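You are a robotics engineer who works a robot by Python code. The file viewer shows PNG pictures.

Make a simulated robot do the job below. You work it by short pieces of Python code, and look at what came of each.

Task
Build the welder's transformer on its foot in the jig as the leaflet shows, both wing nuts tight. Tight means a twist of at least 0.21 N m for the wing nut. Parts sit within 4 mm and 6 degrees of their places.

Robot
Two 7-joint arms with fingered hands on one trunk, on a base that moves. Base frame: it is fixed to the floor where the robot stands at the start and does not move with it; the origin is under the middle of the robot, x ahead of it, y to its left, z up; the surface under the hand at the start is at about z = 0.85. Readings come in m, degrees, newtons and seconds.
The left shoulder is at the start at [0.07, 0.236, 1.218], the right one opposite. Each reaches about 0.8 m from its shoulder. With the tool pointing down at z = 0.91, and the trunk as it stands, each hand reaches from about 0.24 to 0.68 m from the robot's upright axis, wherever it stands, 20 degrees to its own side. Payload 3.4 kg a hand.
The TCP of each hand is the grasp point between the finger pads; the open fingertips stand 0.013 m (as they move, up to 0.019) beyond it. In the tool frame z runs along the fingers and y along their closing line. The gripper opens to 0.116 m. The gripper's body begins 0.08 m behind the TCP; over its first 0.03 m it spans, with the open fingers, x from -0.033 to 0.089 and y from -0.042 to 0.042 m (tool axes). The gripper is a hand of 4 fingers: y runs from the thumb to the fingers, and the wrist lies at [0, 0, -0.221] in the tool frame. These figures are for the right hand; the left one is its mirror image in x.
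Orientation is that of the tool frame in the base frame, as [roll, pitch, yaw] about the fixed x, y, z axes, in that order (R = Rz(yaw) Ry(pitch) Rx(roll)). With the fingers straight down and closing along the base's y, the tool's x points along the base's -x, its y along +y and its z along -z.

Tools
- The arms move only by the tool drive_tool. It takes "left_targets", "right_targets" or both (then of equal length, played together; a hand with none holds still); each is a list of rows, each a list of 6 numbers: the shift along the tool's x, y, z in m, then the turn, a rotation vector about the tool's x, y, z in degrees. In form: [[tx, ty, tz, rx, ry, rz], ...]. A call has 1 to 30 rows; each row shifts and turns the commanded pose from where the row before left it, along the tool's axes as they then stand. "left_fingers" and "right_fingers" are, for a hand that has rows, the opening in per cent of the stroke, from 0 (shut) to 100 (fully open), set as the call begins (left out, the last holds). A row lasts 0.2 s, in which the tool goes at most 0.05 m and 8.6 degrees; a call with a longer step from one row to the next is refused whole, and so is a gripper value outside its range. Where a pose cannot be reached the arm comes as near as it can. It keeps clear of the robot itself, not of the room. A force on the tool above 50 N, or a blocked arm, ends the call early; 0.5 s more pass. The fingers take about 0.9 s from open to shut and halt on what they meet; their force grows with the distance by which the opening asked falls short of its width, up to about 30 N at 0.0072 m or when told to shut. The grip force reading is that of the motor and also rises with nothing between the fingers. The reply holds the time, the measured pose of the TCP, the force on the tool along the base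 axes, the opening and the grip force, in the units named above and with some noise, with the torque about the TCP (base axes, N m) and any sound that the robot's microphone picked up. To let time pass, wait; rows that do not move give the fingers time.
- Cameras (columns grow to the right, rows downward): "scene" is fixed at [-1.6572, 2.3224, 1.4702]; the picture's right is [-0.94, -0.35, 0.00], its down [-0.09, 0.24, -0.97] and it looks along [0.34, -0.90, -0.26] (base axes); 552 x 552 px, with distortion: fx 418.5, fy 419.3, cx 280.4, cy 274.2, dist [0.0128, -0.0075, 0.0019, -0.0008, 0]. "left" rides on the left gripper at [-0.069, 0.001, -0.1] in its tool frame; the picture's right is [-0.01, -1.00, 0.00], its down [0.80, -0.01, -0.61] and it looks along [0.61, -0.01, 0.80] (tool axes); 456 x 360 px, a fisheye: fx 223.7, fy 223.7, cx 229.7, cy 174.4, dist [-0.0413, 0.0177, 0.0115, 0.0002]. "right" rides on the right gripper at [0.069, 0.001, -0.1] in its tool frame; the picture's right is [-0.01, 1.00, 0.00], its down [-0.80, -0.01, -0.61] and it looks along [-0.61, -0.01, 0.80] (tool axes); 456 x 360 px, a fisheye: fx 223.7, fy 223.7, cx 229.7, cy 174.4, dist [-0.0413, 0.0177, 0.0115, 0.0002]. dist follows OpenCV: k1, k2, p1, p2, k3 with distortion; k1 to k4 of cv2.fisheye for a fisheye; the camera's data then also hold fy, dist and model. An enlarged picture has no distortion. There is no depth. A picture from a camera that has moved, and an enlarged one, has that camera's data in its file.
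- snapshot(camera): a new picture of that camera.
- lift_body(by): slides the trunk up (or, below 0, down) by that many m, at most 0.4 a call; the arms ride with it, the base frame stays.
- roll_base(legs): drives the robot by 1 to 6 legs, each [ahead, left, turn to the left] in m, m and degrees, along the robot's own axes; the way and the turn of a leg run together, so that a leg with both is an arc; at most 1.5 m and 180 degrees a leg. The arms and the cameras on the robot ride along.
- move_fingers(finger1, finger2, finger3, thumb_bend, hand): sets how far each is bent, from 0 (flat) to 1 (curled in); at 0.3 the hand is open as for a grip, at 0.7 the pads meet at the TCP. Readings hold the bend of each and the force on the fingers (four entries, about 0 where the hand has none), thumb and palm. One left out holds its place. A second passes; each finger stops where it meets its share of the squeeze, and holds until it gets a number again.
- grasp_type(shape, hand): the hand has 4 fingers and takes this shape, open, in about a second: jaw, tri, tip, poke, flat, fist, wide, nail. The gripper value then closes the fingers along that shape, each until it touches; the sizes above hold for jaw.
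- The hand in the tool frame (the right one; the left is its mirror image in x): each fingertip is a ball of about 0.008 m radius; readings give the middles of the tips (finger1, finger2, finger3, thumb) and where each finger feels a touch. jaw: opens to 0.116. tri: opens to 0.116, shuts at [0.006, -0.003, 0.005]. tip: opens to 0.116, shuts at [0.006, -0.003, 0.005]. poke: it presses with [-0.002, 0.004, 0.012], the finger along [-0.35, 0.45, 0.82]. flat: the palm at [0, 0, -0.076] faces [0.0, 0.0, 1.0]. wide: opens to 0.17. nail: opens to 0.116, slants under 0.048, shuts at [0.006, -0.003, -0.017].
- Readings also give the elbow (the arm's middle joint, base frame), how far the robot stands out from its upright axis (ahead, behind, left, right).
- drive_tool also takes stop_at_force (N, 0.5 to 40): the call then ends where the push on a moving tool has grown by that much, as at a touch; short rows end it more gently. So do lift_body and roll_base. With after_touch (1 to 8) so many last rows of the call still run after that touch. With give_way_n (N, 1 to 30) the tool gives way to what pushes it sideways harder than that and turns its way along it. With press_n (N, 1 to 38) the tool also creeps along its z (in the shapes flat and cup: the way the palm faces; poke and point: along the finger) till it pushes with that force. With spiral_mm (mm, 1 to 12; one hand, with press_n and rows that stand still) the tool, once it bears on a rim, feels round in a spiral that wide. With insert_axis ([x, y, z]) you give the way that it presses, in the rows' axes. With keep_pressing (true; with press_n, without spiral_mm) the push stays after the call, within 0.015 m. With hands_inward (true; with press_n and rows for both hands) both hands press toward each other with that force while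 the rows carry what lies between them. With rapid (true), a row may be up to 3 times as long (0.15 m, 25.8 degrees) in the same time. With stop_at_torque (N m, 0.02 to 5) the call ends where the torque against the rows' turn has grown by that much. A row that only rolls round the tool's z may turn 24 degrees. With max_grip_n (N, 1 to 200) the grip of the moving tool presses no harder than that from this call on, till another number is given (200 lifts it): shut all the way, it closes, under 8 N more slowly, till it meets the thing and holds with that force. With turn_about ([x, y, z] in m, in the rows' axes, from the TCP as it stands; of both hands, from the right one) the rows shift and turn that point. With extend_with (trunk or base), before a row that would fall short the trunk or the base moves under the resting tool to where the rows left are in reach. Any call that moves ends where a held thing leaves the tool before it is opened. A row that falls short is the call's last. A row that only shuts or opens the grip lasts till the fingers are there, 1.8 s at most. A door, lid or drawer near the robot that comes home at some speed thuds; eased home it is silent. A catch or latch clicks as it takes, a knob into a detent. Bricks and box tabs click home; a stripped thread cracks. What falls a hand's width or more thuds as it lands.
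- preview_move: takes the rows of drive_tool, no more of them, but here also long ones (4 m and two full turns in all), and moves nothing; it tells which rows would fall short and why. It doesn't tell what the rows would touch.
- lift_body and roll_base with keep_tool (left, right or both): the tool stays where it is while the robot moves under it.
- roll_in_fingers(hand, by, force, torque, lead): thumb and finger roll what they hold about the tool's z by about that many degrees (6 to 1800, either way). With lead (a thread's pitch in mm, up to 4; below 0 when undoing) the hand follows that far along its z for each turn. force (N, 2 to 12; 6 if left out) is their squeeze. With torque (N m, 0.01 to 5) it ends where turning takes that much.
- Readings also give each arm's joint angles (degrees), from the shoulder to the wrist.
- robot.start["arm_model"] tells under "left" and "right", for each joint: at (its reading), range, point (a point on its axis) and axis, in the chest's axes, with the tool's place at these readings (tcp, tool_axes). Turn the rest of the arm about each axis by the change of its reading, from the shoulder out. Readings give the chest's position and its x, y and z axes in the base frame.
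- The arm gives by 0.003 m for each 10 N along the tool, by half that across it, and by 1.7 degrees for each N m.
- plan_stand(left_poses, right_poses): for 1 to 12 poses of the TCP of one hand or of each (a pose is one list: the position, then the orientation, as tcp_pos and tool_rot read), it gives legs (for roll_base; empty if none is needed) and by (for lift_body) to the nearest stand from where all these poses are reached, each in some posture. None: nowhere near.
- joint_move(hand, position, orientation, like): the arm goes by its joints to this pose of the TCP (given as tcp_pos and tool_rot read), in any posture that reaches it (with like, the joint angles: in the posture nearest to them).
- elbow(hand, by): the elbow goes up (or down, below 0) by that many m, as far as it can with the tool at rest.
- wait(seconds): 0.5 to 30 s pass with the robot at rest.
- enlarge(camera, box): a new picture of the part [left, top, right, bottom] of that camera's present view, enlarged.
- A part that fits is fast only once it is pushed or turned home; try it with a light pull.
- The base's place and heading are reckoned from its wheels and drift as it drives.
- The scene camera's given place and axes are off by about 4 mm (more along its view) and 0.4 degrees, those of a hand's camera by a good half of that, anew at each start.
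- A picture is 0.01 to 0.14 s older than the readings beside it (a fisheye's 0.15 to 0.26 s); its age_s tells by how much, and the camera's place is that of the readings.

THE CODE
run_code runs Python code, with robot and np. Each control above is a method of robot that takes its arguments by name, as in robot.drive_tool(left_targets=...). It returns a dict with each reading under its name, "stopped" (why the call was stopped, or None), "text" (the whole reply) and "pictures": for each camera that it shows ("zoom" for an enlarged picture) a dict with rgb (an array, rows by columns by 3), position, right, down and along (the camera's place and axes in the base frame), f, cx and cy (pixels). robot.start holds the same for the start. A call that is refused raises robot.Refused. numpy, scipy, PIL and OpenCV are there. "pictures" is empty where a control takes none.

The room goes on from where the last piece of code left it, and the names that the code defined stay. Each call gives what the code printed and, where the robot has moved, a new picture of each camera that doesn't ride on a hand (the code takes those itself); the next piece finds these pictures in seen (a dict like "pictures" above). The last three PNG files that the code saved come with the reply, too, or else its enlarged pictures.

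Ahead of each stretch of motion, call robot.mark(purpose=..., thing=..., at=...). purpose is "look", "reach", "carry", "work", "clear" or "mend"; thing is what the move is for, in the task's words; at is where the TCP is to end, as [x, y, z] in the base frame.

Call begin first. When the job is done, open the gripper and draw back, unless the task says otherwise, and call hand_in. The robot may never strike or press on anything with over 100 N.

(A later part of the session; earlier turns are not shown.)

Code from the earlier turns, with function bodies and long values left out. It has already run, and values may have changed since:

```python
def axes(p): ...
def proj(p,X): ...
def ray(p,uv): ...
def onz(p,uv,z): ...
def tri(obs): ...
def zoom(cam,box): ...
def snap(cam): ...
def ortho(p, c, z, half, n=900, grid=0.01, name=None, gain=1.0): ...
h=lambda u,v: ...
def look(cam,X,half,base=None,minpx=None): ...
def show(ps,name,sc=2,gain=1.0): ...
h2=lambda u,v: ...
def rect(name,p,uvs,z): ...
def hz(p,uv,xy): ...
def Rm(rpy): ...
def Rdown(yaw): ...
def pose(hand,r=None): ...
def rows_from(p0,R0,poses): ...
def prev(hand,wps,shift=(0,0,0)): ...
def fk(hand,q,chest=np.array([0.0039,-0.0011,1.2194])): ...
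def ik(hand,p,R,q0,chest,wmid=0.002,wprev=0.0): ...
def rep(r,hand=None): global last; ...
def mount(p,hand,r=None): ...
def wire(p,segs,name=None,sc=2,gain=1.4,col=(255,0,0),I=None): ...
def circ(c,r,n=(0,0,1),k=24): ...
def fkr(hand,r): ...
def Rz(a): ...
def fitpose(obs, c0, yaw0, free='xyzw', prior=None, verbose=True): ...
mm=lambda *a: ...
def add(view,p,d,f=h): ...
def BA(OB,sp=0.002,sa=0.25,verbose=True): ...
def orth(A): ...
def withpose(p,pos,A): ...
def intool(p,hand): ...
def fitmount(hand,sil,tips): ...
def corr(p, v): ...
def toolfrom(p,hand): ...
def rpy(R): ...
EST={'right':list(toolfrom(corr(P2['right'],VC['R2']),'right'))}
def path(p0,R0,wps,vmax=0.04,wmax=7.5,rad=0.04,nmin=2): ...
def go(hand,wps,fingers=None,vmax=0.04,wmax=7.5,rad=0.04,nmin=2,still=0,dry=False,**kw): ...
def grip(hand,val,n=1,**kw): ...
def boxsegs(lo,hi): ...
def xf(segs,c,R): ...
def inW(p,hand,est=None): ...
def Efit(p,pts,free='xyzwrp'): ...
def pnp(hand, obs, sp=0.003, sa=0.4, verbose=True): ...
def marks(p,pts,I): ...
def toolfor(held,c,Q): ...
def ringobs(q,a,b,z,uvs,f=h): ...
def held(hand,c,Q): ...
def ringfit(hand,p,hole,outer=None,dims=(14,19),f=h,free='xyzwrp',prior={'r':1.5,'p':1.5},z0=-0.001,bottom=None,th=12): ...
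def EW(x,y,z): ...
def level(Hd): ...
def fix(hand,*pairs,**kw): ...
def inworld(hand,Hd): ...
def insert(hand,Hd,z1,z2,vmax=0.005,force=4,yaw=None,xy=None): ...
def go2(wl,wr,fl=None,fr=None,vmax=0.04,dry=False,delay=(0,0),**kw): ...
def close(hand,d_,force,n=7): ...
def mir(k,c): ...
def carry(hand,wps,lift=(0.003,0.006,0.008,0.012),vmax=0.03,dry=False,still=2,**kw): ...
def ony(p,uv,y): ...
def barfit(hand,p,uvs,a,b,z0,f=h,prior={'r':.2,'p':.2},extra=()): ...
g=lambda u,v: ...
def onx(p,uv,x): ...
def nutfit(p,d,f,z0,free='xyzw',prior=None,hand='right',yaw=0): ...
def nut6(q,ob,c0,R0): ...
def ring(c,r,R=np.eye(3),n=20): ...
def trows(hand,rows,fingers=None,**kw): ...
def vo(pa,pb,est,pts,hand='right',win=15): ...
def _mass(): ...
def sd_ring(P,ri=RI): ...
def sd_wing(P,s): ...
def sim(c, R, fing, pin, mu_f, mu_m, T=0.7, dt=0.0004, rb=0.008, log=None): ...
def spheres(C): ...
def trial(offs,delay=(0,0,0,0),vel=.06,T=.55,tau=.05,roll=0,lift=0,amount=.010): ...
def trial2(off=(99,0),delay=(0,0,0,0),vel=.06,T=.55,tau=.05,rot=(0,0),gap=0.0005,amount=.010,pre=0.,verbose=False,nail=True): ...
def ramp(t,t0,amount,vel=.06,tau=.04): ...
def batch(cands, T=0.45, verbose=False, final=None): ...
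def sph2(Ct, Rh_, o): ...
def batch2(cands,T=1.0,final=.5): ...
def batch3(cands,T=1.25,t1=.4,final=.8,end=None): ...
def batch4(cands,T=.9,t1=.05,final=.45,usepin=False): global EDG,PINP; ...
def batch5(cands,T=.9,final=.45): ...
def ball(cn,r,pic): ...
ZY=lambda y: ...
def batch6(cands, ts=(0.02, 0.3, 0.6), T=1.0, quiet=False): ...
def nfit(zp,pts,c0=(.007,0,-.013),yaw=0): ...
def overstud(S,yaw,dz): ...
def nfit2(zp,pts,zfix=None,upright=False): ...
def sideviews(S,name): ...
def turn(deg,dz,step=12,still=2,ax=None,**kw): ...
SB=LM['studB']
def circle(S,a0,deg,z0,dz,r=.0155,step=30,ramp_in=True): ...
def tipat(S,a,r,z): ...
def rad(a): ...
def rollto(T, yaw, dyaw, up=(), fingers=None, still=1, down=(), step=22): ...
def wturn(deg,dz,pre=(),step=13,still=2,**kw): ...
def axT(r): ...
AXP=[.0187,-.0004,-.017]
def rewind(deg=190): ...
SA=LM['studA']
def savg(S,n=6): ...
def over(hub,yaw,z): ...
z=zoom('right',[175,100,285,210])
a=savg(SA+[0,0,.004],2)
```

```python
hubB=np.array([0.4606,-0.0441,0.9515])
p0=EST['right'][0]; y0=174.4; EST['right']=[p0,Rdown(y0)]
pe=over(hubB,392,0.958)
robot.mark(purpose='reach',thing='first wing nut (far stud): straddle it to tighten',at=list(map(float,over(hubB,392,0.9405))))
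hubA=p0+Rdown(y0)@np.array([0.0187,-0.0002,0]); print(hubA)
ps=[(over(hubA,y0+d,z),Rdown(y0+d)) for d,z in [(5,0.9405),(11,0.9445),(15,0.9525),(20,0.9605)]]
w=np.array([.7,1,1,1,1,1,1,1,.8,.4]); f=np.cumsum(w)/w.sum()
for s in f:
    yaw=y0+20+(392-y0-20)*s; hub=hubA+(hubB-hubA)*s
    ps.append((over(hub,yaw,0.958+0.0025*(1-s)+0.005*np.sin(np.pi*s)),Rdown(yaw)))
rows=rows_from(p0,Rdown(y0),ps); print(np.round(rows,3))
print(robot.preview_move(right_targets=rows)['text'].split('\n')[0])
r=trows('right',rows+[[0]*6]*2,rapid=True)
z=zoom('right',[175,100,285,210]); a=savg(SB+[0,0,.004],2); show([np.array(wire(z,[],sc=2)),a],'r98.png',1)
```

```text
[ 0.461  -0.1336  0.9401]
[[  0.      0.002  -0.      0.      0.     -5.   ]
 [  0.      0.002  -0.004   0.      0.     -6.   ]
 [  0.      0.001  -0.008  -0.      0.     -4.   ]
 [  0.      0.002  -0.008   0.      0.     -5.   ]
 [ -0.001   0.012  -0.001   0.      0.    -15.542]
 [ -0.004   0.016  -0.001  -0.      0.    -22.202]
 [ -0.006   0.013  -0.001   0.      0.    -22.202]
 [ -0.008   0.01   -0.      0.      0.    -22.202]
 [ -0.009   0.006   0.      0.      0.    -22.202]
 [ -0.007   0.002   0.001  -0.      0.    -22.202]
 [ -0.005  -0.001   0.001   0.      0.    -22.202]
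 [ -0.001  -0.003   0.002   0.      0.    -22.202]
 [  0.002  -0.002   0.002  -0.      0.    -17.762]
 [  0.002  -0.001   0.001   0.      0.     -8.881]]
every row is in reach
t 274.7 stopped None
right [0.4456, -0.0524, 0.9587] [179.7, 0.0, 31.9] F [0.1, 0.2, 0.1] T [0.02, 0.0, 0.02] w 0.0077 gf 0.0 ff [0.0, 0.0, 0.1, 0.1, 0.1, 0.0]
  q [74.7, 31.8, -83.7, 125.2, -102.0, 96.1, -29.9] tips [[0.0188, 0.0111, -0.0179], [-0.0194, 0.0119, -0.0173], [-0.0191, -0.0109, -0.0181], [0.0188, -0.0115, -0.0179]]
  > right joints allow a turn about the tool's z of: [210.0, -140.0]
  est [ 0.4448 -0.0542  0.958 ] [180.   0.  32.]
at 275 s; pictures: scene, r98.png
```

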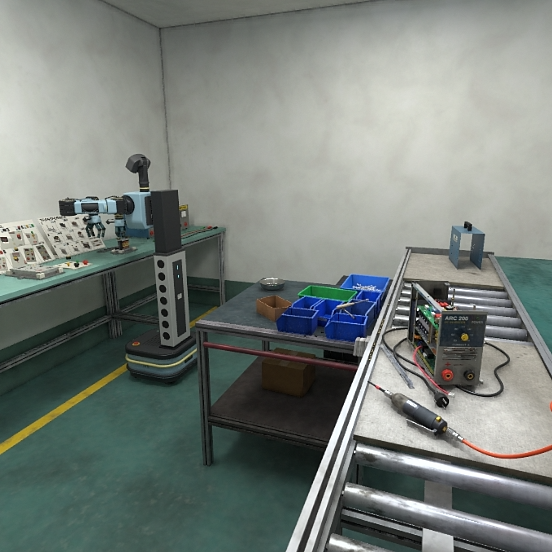

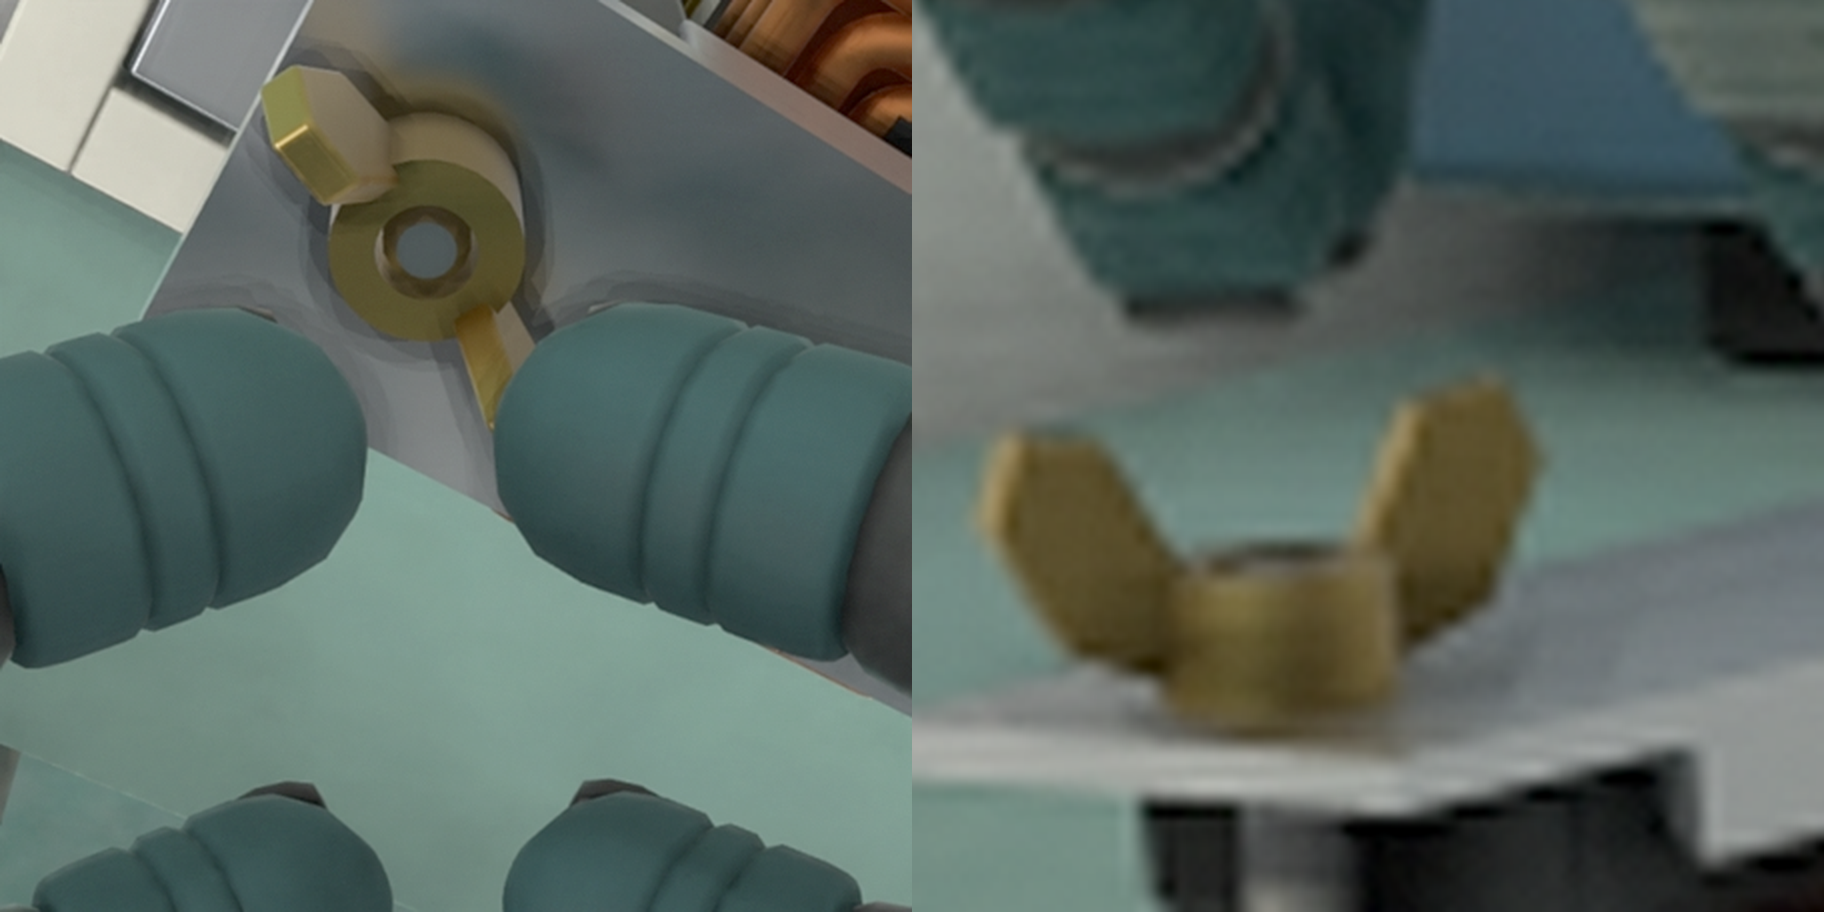

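```python
q=intool(z,'right'); c=onz(q,h(427,251),0.0055); print(c*1000, onz(q,h(431,277),0.006)*1000)
dx,dy=c[0]-0.0187,c[1]+0.0004; print(dx,dy)
assert abs(dx)<.003 and abs(dy)<.003
robot.mark(purpose='work',thing='first wing nut (far stud): tighten',at=list(map(float,over(hubB,250,0.9405))))
r=trows('right',[[dx*.6,dy*.6,.004],[dx*.4,dy*.4,.007],[0,0,.0045],[0,0,.0015]])
r=wturn(70,0.0002,step=7,stop_at_torque=0.2)
z=zoom('right',[175,100,285,210]); a=savg(SB+[0,0,.004],2); show([np.array(wire(z,[],sc=2)),a],'r99.png',1)
```

```text
[19.7371 -0.7522  5.5   ] [17.6334 -0.5248  6.    ]
0.0010370654000891877 -0.0003521753193004065
t 275.9 stopped None
right [0.4464, -0.0526, 0.9409] [179.7, 0.0, 31.8] F [0.2, 0.1, 0.3] T [0.01, -0.02, 0.0] w 0.0077 gf 0.0 ff [0.0, 0.0, 0.0, 0.0, 0.0, 0.0]
  q [73.2, 31.9, -85.5, 124.4, -104.6, 94.5, -30.3] tips [[0.0188, 0.0111, -0.0179], [-0.0194, 0.0119, -0.0173], [-0.0191, -0.0109, -0.0181], [0.0188, -0.0115, -0.0179]]
  > right joints allow a turn about the tool's z of: [210.0, -140.0]
  est [ 0.4455 -0.0533  0.941 ] [180.   0.  32.]
t 279.1 stopped None
right [0.4449, -0.0336, 0.9406] [179.8, -0.4, -38.1] F [1.1, 1.1, 0.5] T [0.03, -0.02, 0.17] w 0.0078 gf 0.0 ff [5.9, 0.0, 0.1, 0.0, 6.1, 0.1]
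  q [69.0, 26.7, -81.9, 121.3, -107.2, 98.6, 40.1] tips [[0.0199, 0.0116, -0.0168], [-0.0194, 0.0119, -0.0173], [-0.0191, -0.0109, -0.0181], [0.019, -0.0114, -0.0164]]
  > right joints allow a turn about the tool's z of: [140.0, -210.0]
  est [ 0.444  -0.0343  0.9407] [-179.9   -0.4  -37.9]
 touch [[0.0139, 0.0082, -0.0167], None, None, [0.023, -0.0091, -0.0179]] meanF [1.47 0.36 0.98] torque about nut axis 0.148
at 279 s; pictures: scene, r99.png
```

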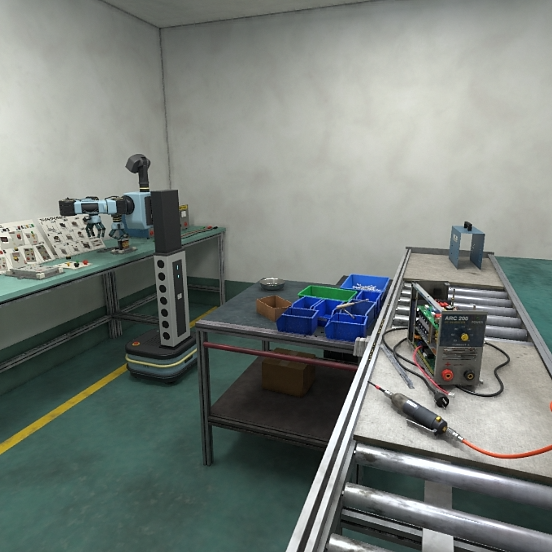

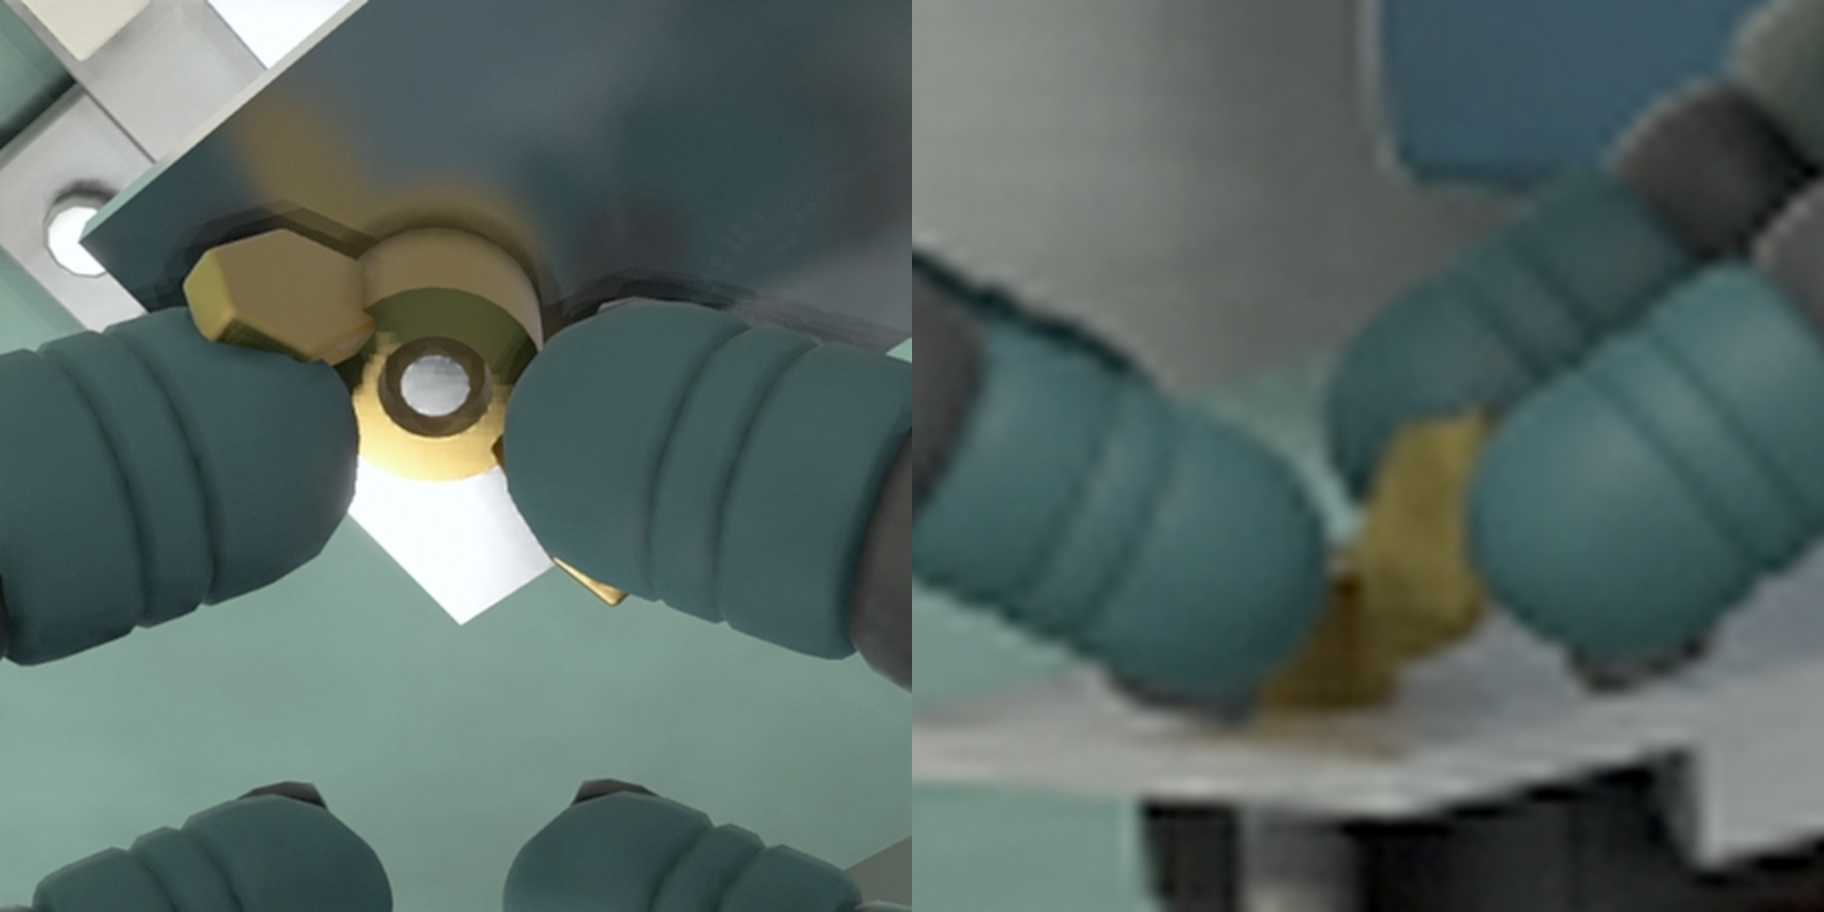

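```python
r=wturn(60,0.00015,step=6,still=3,stop_at_torque=0.16)
z=zoom('right',[175,100,285,210]); a=savg(SB+[0,0,.004],2); show([np.array(wire(z,[],sc=2)),a],'r100.png',1)
```

```text
t 282.3 stopped None
right [0.4633, -0.0253, 0.9409] [-179.9, -0.4, -97.8] F [-0.4, -1.2, -0.1] T [0.06, 0.01, 0.17] w 0.0076 gf 0.0 ff [11.2, 0.0, 0.1, 0.0, 9.7, 0.1]
  q [67.0, 24.4, -79.2, 116.6, -108.6, 100.2, 96.3] tips [[0.0199, 0.0116, -0.0168], [-0.0194, 0.0119, -0.0173], [-0.0191, -0.0109, -0.0181], [0.0188, -0.0118, -0.0168]]
  > right joints allow a turn about the tool's z of: [80.0, -270.0]
  est [ 0.4624 -0.026   0.941 ] [-179.6   -0.4  -97.6]
 touch [[0.014, 0.0088, -0.0154], None, None, [0.0237, -0.0081, -0.0131]] meanF [-0.82 -1.34  1.07] torque about nut axis 0.182
at 282 s; pictures: scene, r100.png
```

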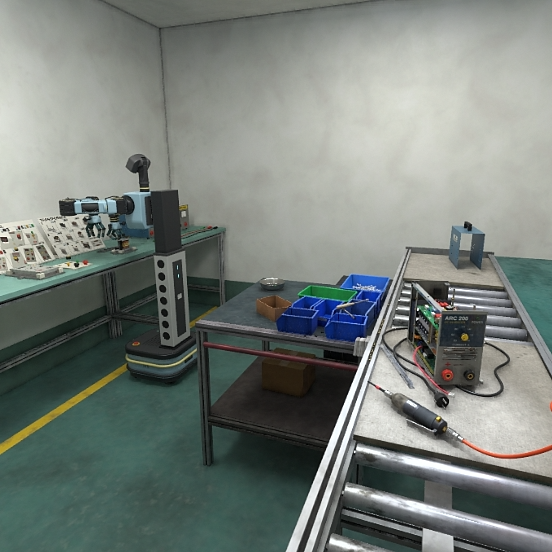

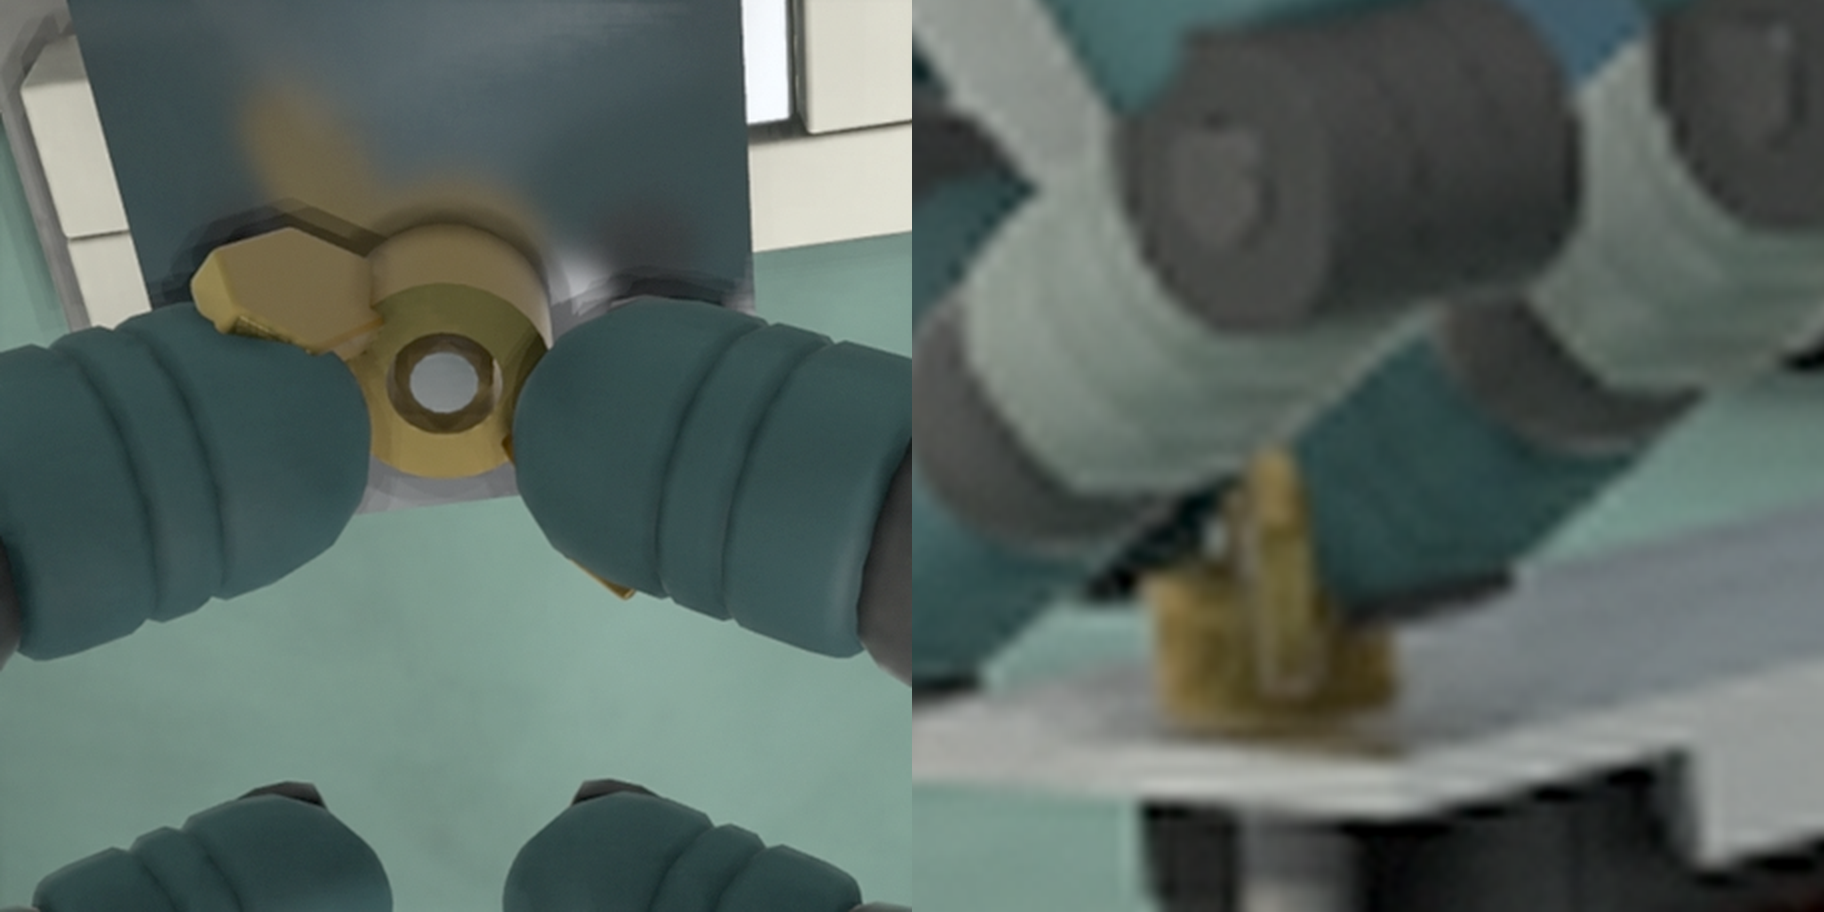

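```python
r=wturn(58,0.00015,step=6,still=3,stop_at_torque=0.16)
z=zoom('right',[175,100,285,210]); a=savg(SB+[0,0,.004],2); show([np.array(wire(z,[],sc=2)),a],'r101.png',1)
```

```text
t 285.4 stopped stopped in row 11 (right hand): the torque grew by the amount asked; the commanded pose is now the measured one
right [0.4777, -0.0347, 0.9417] [-179.9, -0.1, -151.2] F [-0.1, -0.5, -0.5] T [0.01, -0.01, 0.26] w 0.0069 gf 0.1 ff [11.9, 0.0, 0.0, 0.0, 11.5, 0.0]
  q [65.2, 26.0, -76.9, 115.4, -109.7, 100.8, 146.2] tips [[0.0199, 0.0116, -0.0168], [-0.0194, 0.0119, -0.0173], [-0.0191, -0.0109, -0.0181], [0.0188, -0.0109, -0.0165]]
  > right joints allow a turn about the tool's z of: [30.0, -320.0]
  > stopped in row 11 (right hand): the torque grew by the amount asked; the commanded pose is now the measured one
  est [ 0.4768 -0.0354  0.9418] [-179.6   -0.1 -151. ]
 touch [[0.0137, 0.009, -0.0143], None, None, [0.0232, -0.0079, -0.0156]] meanF [-0.1 -0.5 -0.5] torque about nut axis 0.253
at 285 s; pictures: scene, r101.png
```

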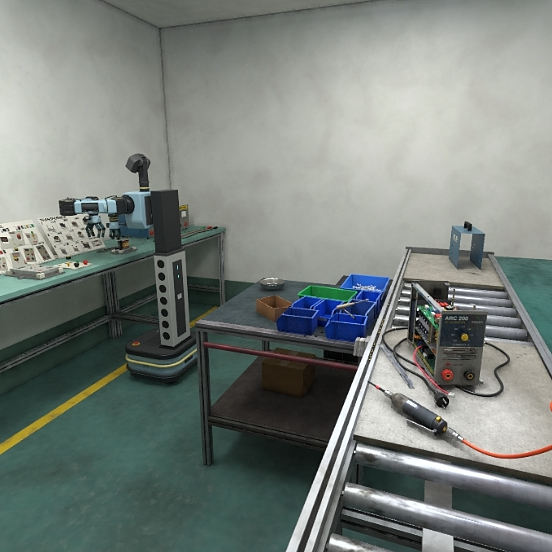

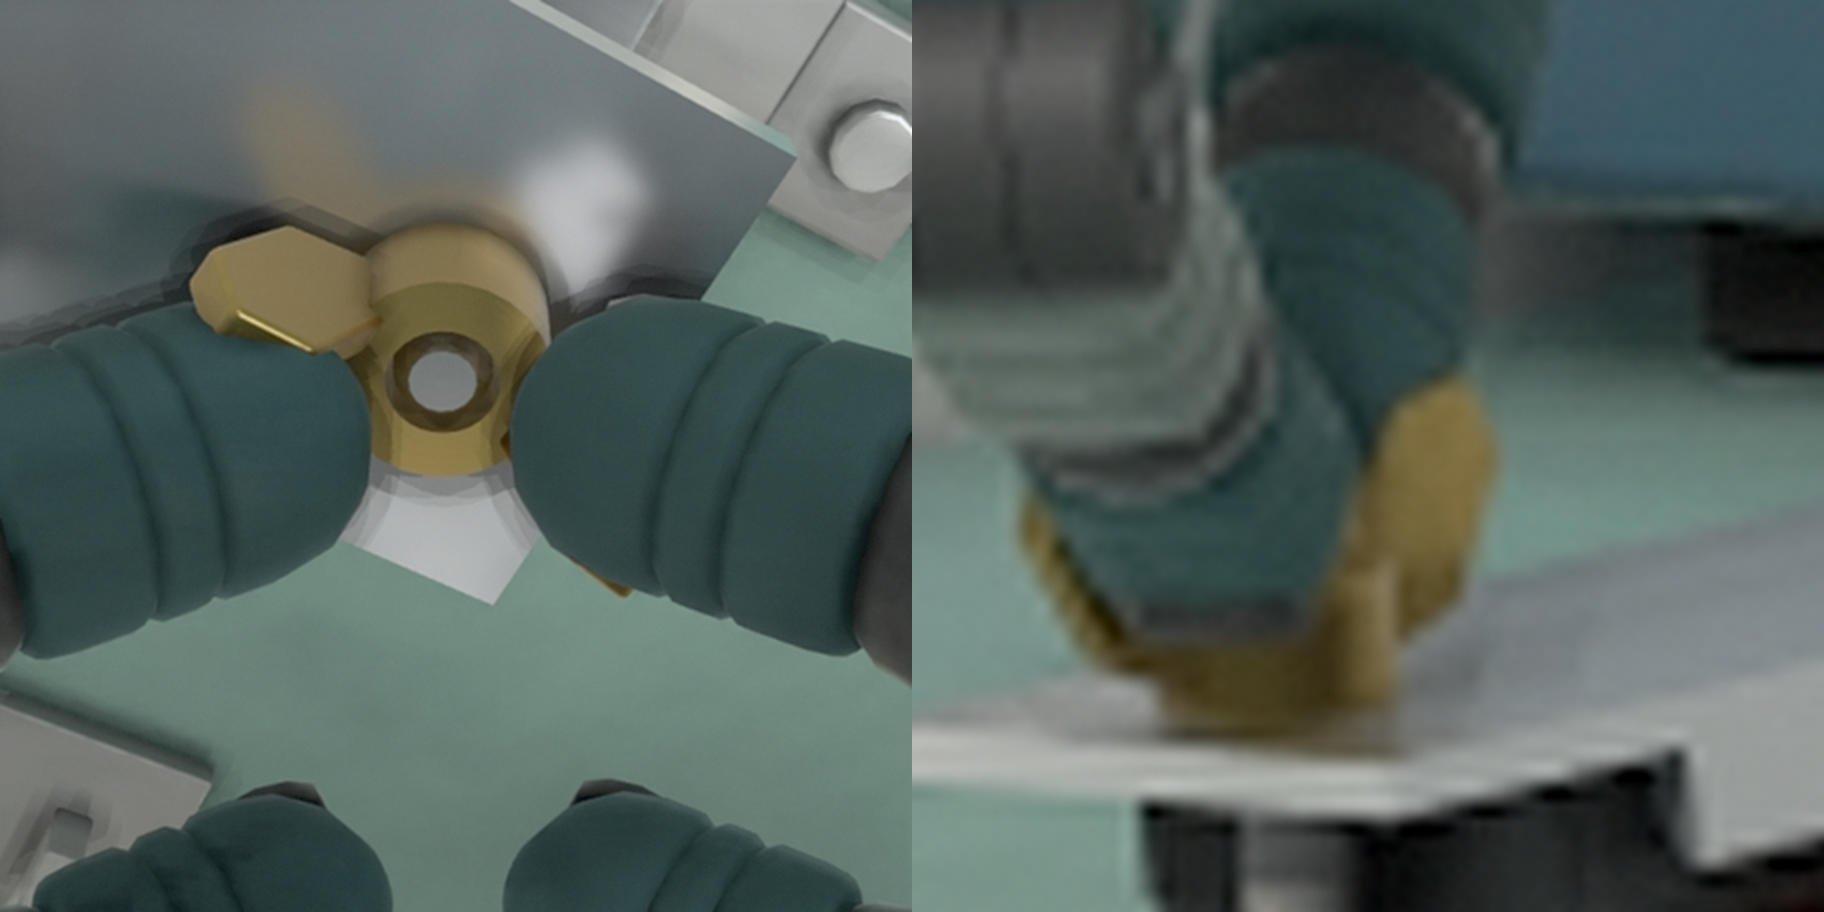

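```python
s=robot.snapshot(camera='right'); print([k for k in s if k!='pictures']); print(s['text'][:400])
def avgT(n=4):
    T=[]
    for i in range(n):
        r=robot.wait(seconds=0.5); p,R=pose('right',r); F=np.array(r.get('right_mean force') or r['right_wrist_force']); a=R@np.array(AXP)
        T.append(r['right_wrist_torque'][2]-np.cross(a,F)[2]); print(r['t'],r['right_wrist_torque'],F,r['right_finger forces'],round(T[-1],3))
    print('mean',np.mean(T)); return r
r=avgT(3); print(r['text'])
```

```text
['stopped', 'text', 'taken']
taken
285.9 [0.04, -0.04, 0.23] [-0.66 -0.24 -2.24] [11.0, 0.0, 0.0, 0.1, 10.6, 0.0] 0.232
286.5 [0.01, -0.06, 0.22] [-0.36 -0.54 -2.6 ] [12.0, 0.0, 0.0, 0.0, 11.1, 0.1] 0.215
287.0 [0.05, -0.1, 0.19] [-0.92  0.02 -2.49] [12.0, 0.1, 0.0, 0.0, 11.1, 0.0] 0.199
mean 0.21525868448125093
t: 287.0
left_tcp_pos: [0.4604, 0.1603, 1.0103]
left_tool_rot: [179.9, -0.1, -89.3]
left_wrist_force: [-0.4, 0.0, 0.2]
left_mean force: [0.04, 0.28, -0.08]
left_wrist_torque: [0.0, -0.01, 0.02]
left_grip_width: 0.0593
left_grip_force: 0.1
left_shape: jaw
left_bend: [0.5, 0.49, 0.49, 0.49]
left_finger forces: [0.0, 0.0, 0.1, 0.0, 0.0, 0.1]
left_fingertips: [[-0.0186, 0.0384, 0.0058], [0.0196, 0.0385, 0.005], [0.0194, -0.0378, 0.0049], [-0.0188, -0.038, 0.0038]]
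left_joint angles: [91.5, 56.9, -88.8, 133.2, -87.9, 91.1, 77.1]
left_elbow: [0.3577, 0.4482, 1.2254]
right_tcp_pos: [0.4776, -0.0345, 0.9417]
right_tool_rot: [-179.9, 0.1, -151.3]
right_wrist_force: [-1.1, -1.1, -3.2]
right_mean force: [-0.92, 0.02, -2.49]
right_wrist_torque: [0.05, -0.1, 0.19]
right_grip_width: 0.0074
right_grip_force: 0.2
right_shape: nail
right_bend: [0.73, 0.73, 0.73, 0.48]
right_finger forces: [12.0, 0.1, 0.0, 0.0, 11.1, 0.0]
right_fingertips: [[0.0199, 0.0116, -0.0168], [-0.0194, 0.0119, -0.0173], [-0.0191, -0.0109, -0.0181], [0.019, -0.0117, -0.0168]]
right_touch: [[0.0137, 0.009, -0.0137], -, -, [0.0232, -0.0087, -0.0146]]
right_joint angles: [65.2, 26.0, -76.9, 115.5, -109.8, 100.7, 146.3]
right_elbow: [0.4217, -0.33, 1.1177]
trunk travel left (down, up): [-0.726, 0.214]
robot x, y, heading: [0.1123, 0.0009, 0.0]
stands out: [0.42, 0.263, 0.511, 0.392]
chest position: [0.1164, -0.0005, 1.2189]
chest axes: [[1.0, -0.0007, -0.0025], [0.0007, 1.0, -0.0005], [0.0025, 0.0005, 1.0]]
at 287 s; pictures: scene
```

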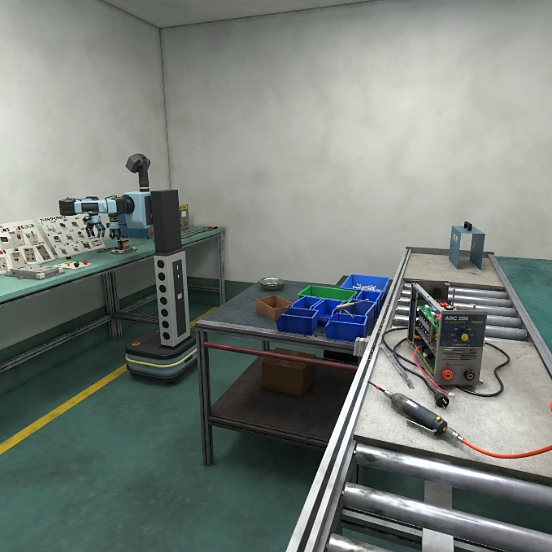

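```python
r=wturn(21,0.0002,step=4,still=3,stop_at_torque=0.25)
z=zoom('right',[175,100,285,210]); a=savg(SB+[0,0,.004],2); show([np.array(wire(z,[],sc=2)),a],'r102.png',1)
```

```text
t 289.6 stopped None
right [0.4788, -0.041, 0.9412] [-179.9, 0.3, -172.2] F [-2.3, 0.0, -1.9] T [0.0, 0.0, 0.41] w 0.0071 gf 0.1 ff [20.9, 0.1, 0.0, 0.1, 19.1, 0.0]
  q [63.1, 26.9, -74.7, 116.1, -111.1, 102.2, 165.7] tips [[0.0199, 0.0116, -0.0168], [-0.0194, 0.0119, -0.0173], [-0.0191, -0.0109, -0.0181], [0.019, -0.0117, -0.0168]]
  > right joints allow a turn about the tool's z of: [10.0, -340.0]
  est [ 0.4779 -0.0417  0.9413] [-179.6    0.3 -172. ]
 touch [[0.0144, 0.0084, -0.0125], None, None, [0.0231, -0.0086, -0.0151]] meanF [-1.41  0.2  -1.54] torque about nut axis 0.418
at 290 s; pictures: scene, r102.png
```

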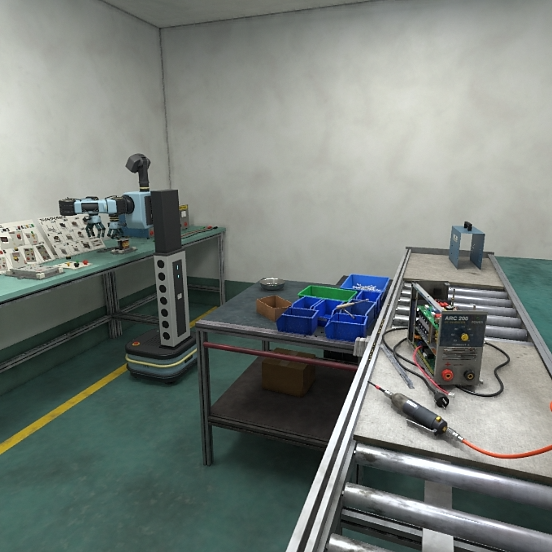

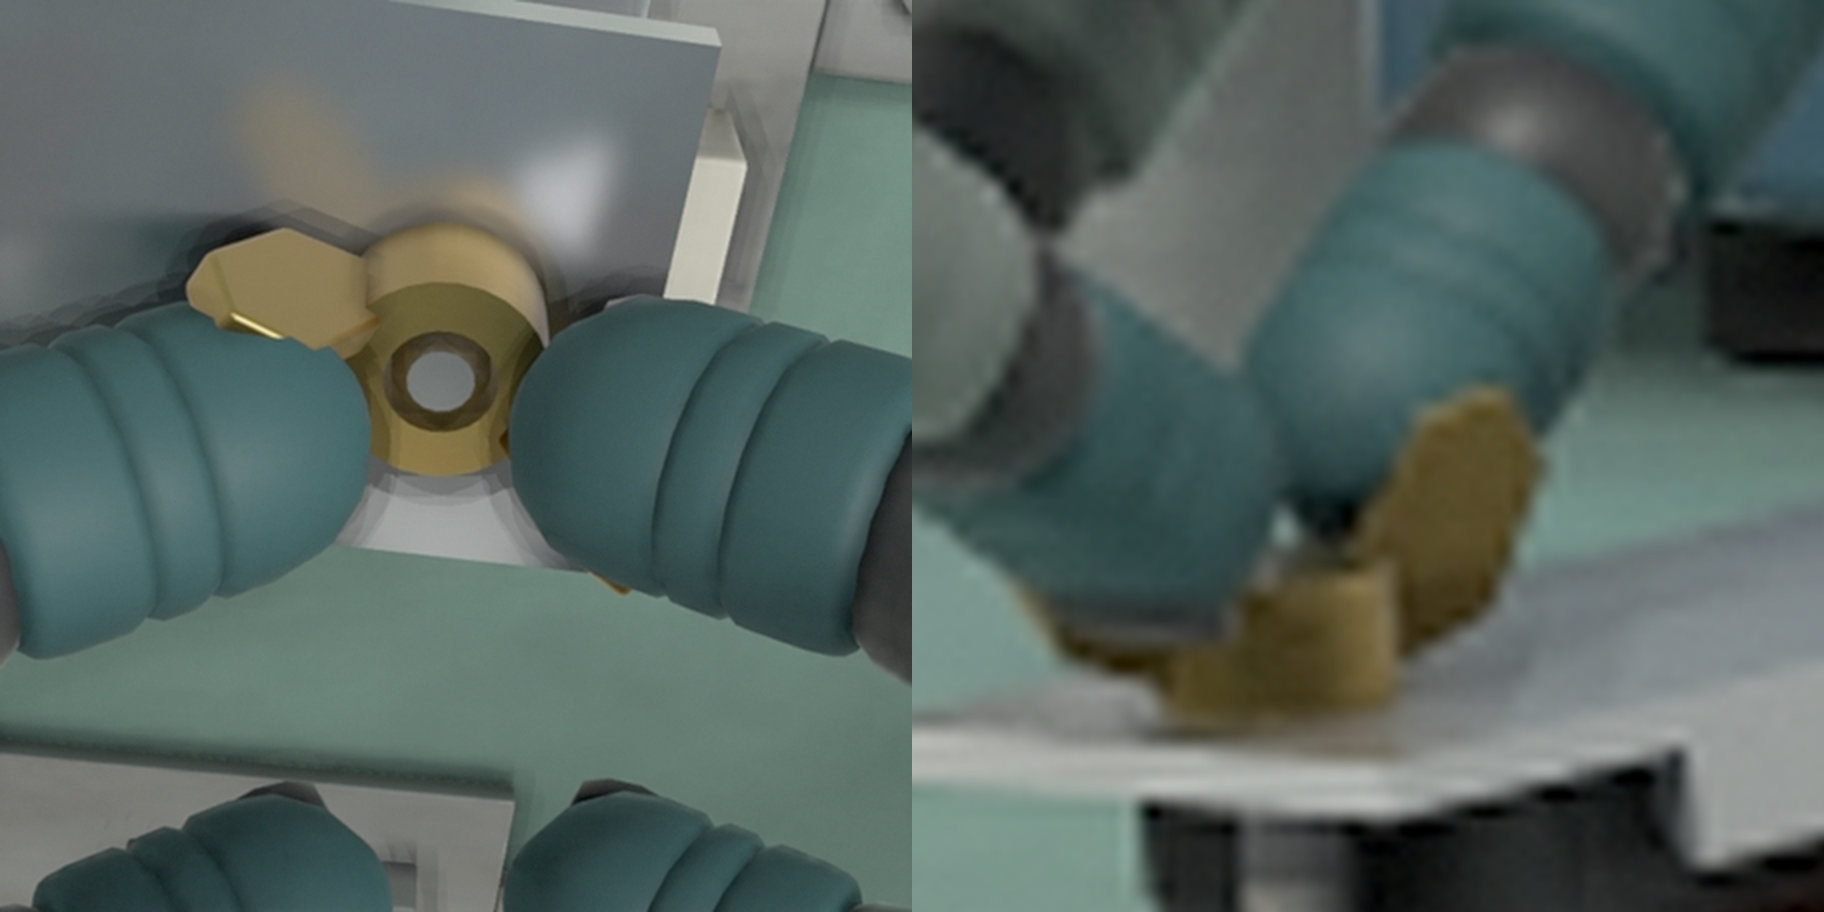

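```python
p0,R0=EST['right']; y0=187.9; print(p0)
hubB=p0+Rdown(y0)@np.array([0.0187,-0.0002,0]); print(hubB,hubA)
hubA=np.array([0.4606,-0.1335,0.9515]); ye=376
robot.mark(purpose='reach',thing='second wing nut (near stud): straddle it to finish tightening',at=list(map(float,over(hubA,ye,0.9405))))
ps=[(over(hubB,y0+d,z),Rdown(y0+d)) for d,z in [(6,0.9413),(14,0.9440),(20,0.9520),(26,0.9605)]]
w=np.array([.7,1,1,1,1,1,1,.8,.4]); f=np.cumsum(w)/w.sum()
for s in f:
    yaw=y0+26+(ye-y0-26)*s; hub=hubB+(hubA-hubB)*s
    ps.append((over(hub,yaw,0.958+0.0025*(1-s)+0.005*np.sin(np.pi*s)),Rdown(yaw)))
rows=rows_from(p0,R0,ps)
print(robot.preview_move(right_targets=rows)['text'].split('\n')[0])
r=trows('right',rows+[[0]*6]*2,rapid=True)
z=zoom('right',[175,100,285,210]); a=savg(SA+[0,0,.004],2); show([np.array(wire(z,[],sc=2)),a],'r103.png',1)
```

```text
[ 0.4779 -0.0417  0.9413]
[ 0.4594 -0.0445  0.9413] [ 0.461  -0.1336  0.9401]
every row is in reach
t 292.9 stopped None
right [0.4431, -0.1375, 0.9588] [-179.8, 0.1, 15.3] F [0.5, -0.5, -0.3] T [0.02, 0.01, -0.01] w 0.0071 gf 0.0 ff [0.1, 0.0, 0.0, 0.0, 0.0, 0.0]
  q [76.1, 52.2, -85.3, 134.5, -100.5, 91.2, -23.6] tips [[0.0183, 0.0117, -0.0165], [-0.0194, 0.0119, -0.0173], [-0.0191, -0.0109, -0.0181], [0.0192, -0.0107, -0.0176]]
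  > right joints allow a turn about the tool's z of: [200.0, -150.0]
  est [ 0.4427 -0.1388  0.958 ] [180.   0.  16.]
at 293 s; pictures: scene, r103.png
```

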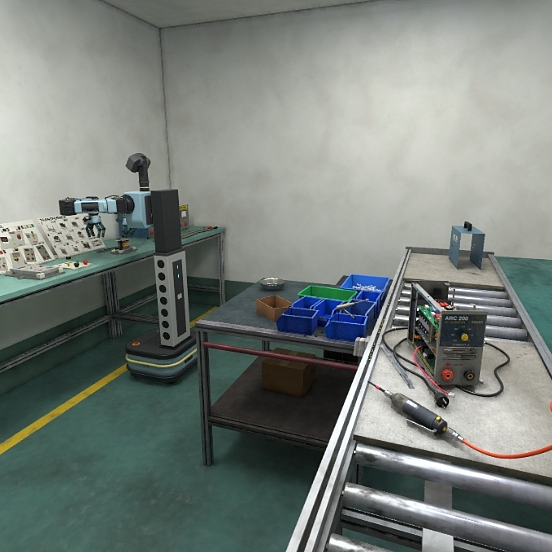

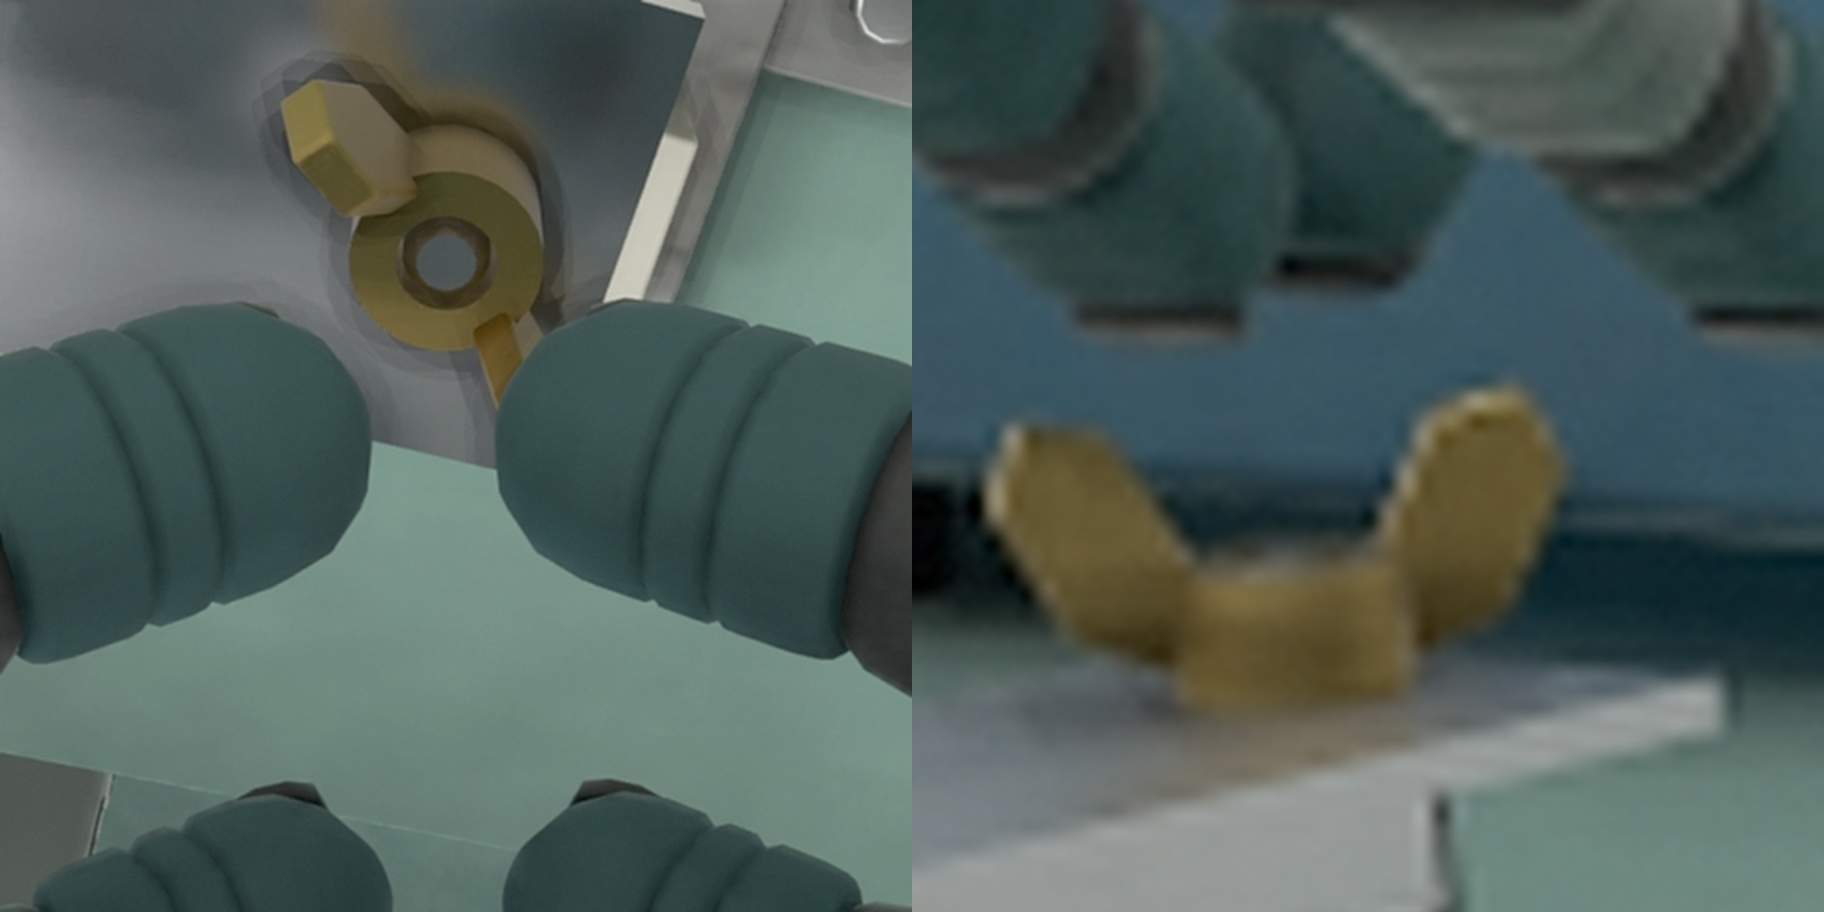

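```python
q=intool(z,'right'); c=onz(q,h(446,262),0.0057); print(c*1000)
dx,dy=c[0]-0.0187,c[1]+0.0002; print(dx,dy)
assert abs(dx)<.003 and abs(dy)<.003
robot.mark(purpose='work',thing='second wing nut (near stud): tighten',at=list(map(float,over(hubA,320,0.9405))))
r=trows('right',[[dx*.6,dy*.6,.004],[dx*.4,dy*.4,.007],[0,0,.0048],[0,0,.0015]])
r=wturn(48,0.0001,step=5,still=3,stop_at_torque=0.40)
z=zoom('right',[175,100,285,210]); a=savg(SA+[0,0,.004],2); show([np.array(wire(z,[],sc=2)),a],'r104.png',1)
```

```text
[18.8518  0.4811  5.7   ]
0.00015175800124532512 0.0006811307070611625
t 294.1 stopped None
right [0.4444, -0.1391, 0.9407] [-179.7, 0.1, 15.3] F [-0.9, 0.4, 0.4] T [0.05, 0.01, 0.0] w 0.0073 gf 0.1 ff [0.0, 0.0, 0.0, 0.0, 1.0, 0.1]
  q [74.2, 52.2, -87.0, 133.6, -103.5, 89.6, -24.1] tips [[0.0183, 0.0117, -0.0165], [-0.0194, 0.0119, -0.0173], [-0.0191, -0.0109, -0.0181], [0.0191, -0.0122, -0.017]]
  > right joints allow a turn about the tool's z of: [200.0, -150.0]
  est [ 0.443  -0.1395  0.9407] [180.   0.  16.]
t 298.5 stopped None
right [0.4465, -0.1232, 0.9409] [179.8, 0.3, -32.1] F [-2.0, 2.8, -1.4] T [-0.04, -0.05, 0.36] w 0.0076 gf 0.0 ff [14.1, 0.0, 0.0, 0.0, 17.2, 0.0]
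  q [70.8, 48.2, -83.6, 131.8, -104.6, 92.5, 24.7] tips [[0.0188, 0.0132, -0.0177], [-0.0194, 0.0119, -0.0173], [-0.0191, -0.0109, -0.0181], [0.0191, -0.0122, -0.017]]
  > right joints allow a turn about the tool's z of: [150.0, -200.0]
  est [ 0.4451 -0.1236  0.9409] [179.5    0.21 -31.4 ]
 touch [[0.014, 0.0097, -0.0142], None, None, [0.0228, -0.0086, -0.015]] meanF [-1.49  2.28 -1.41] torque about nut axis 0.337
at 299 s; pictures: scene, r104.png
```

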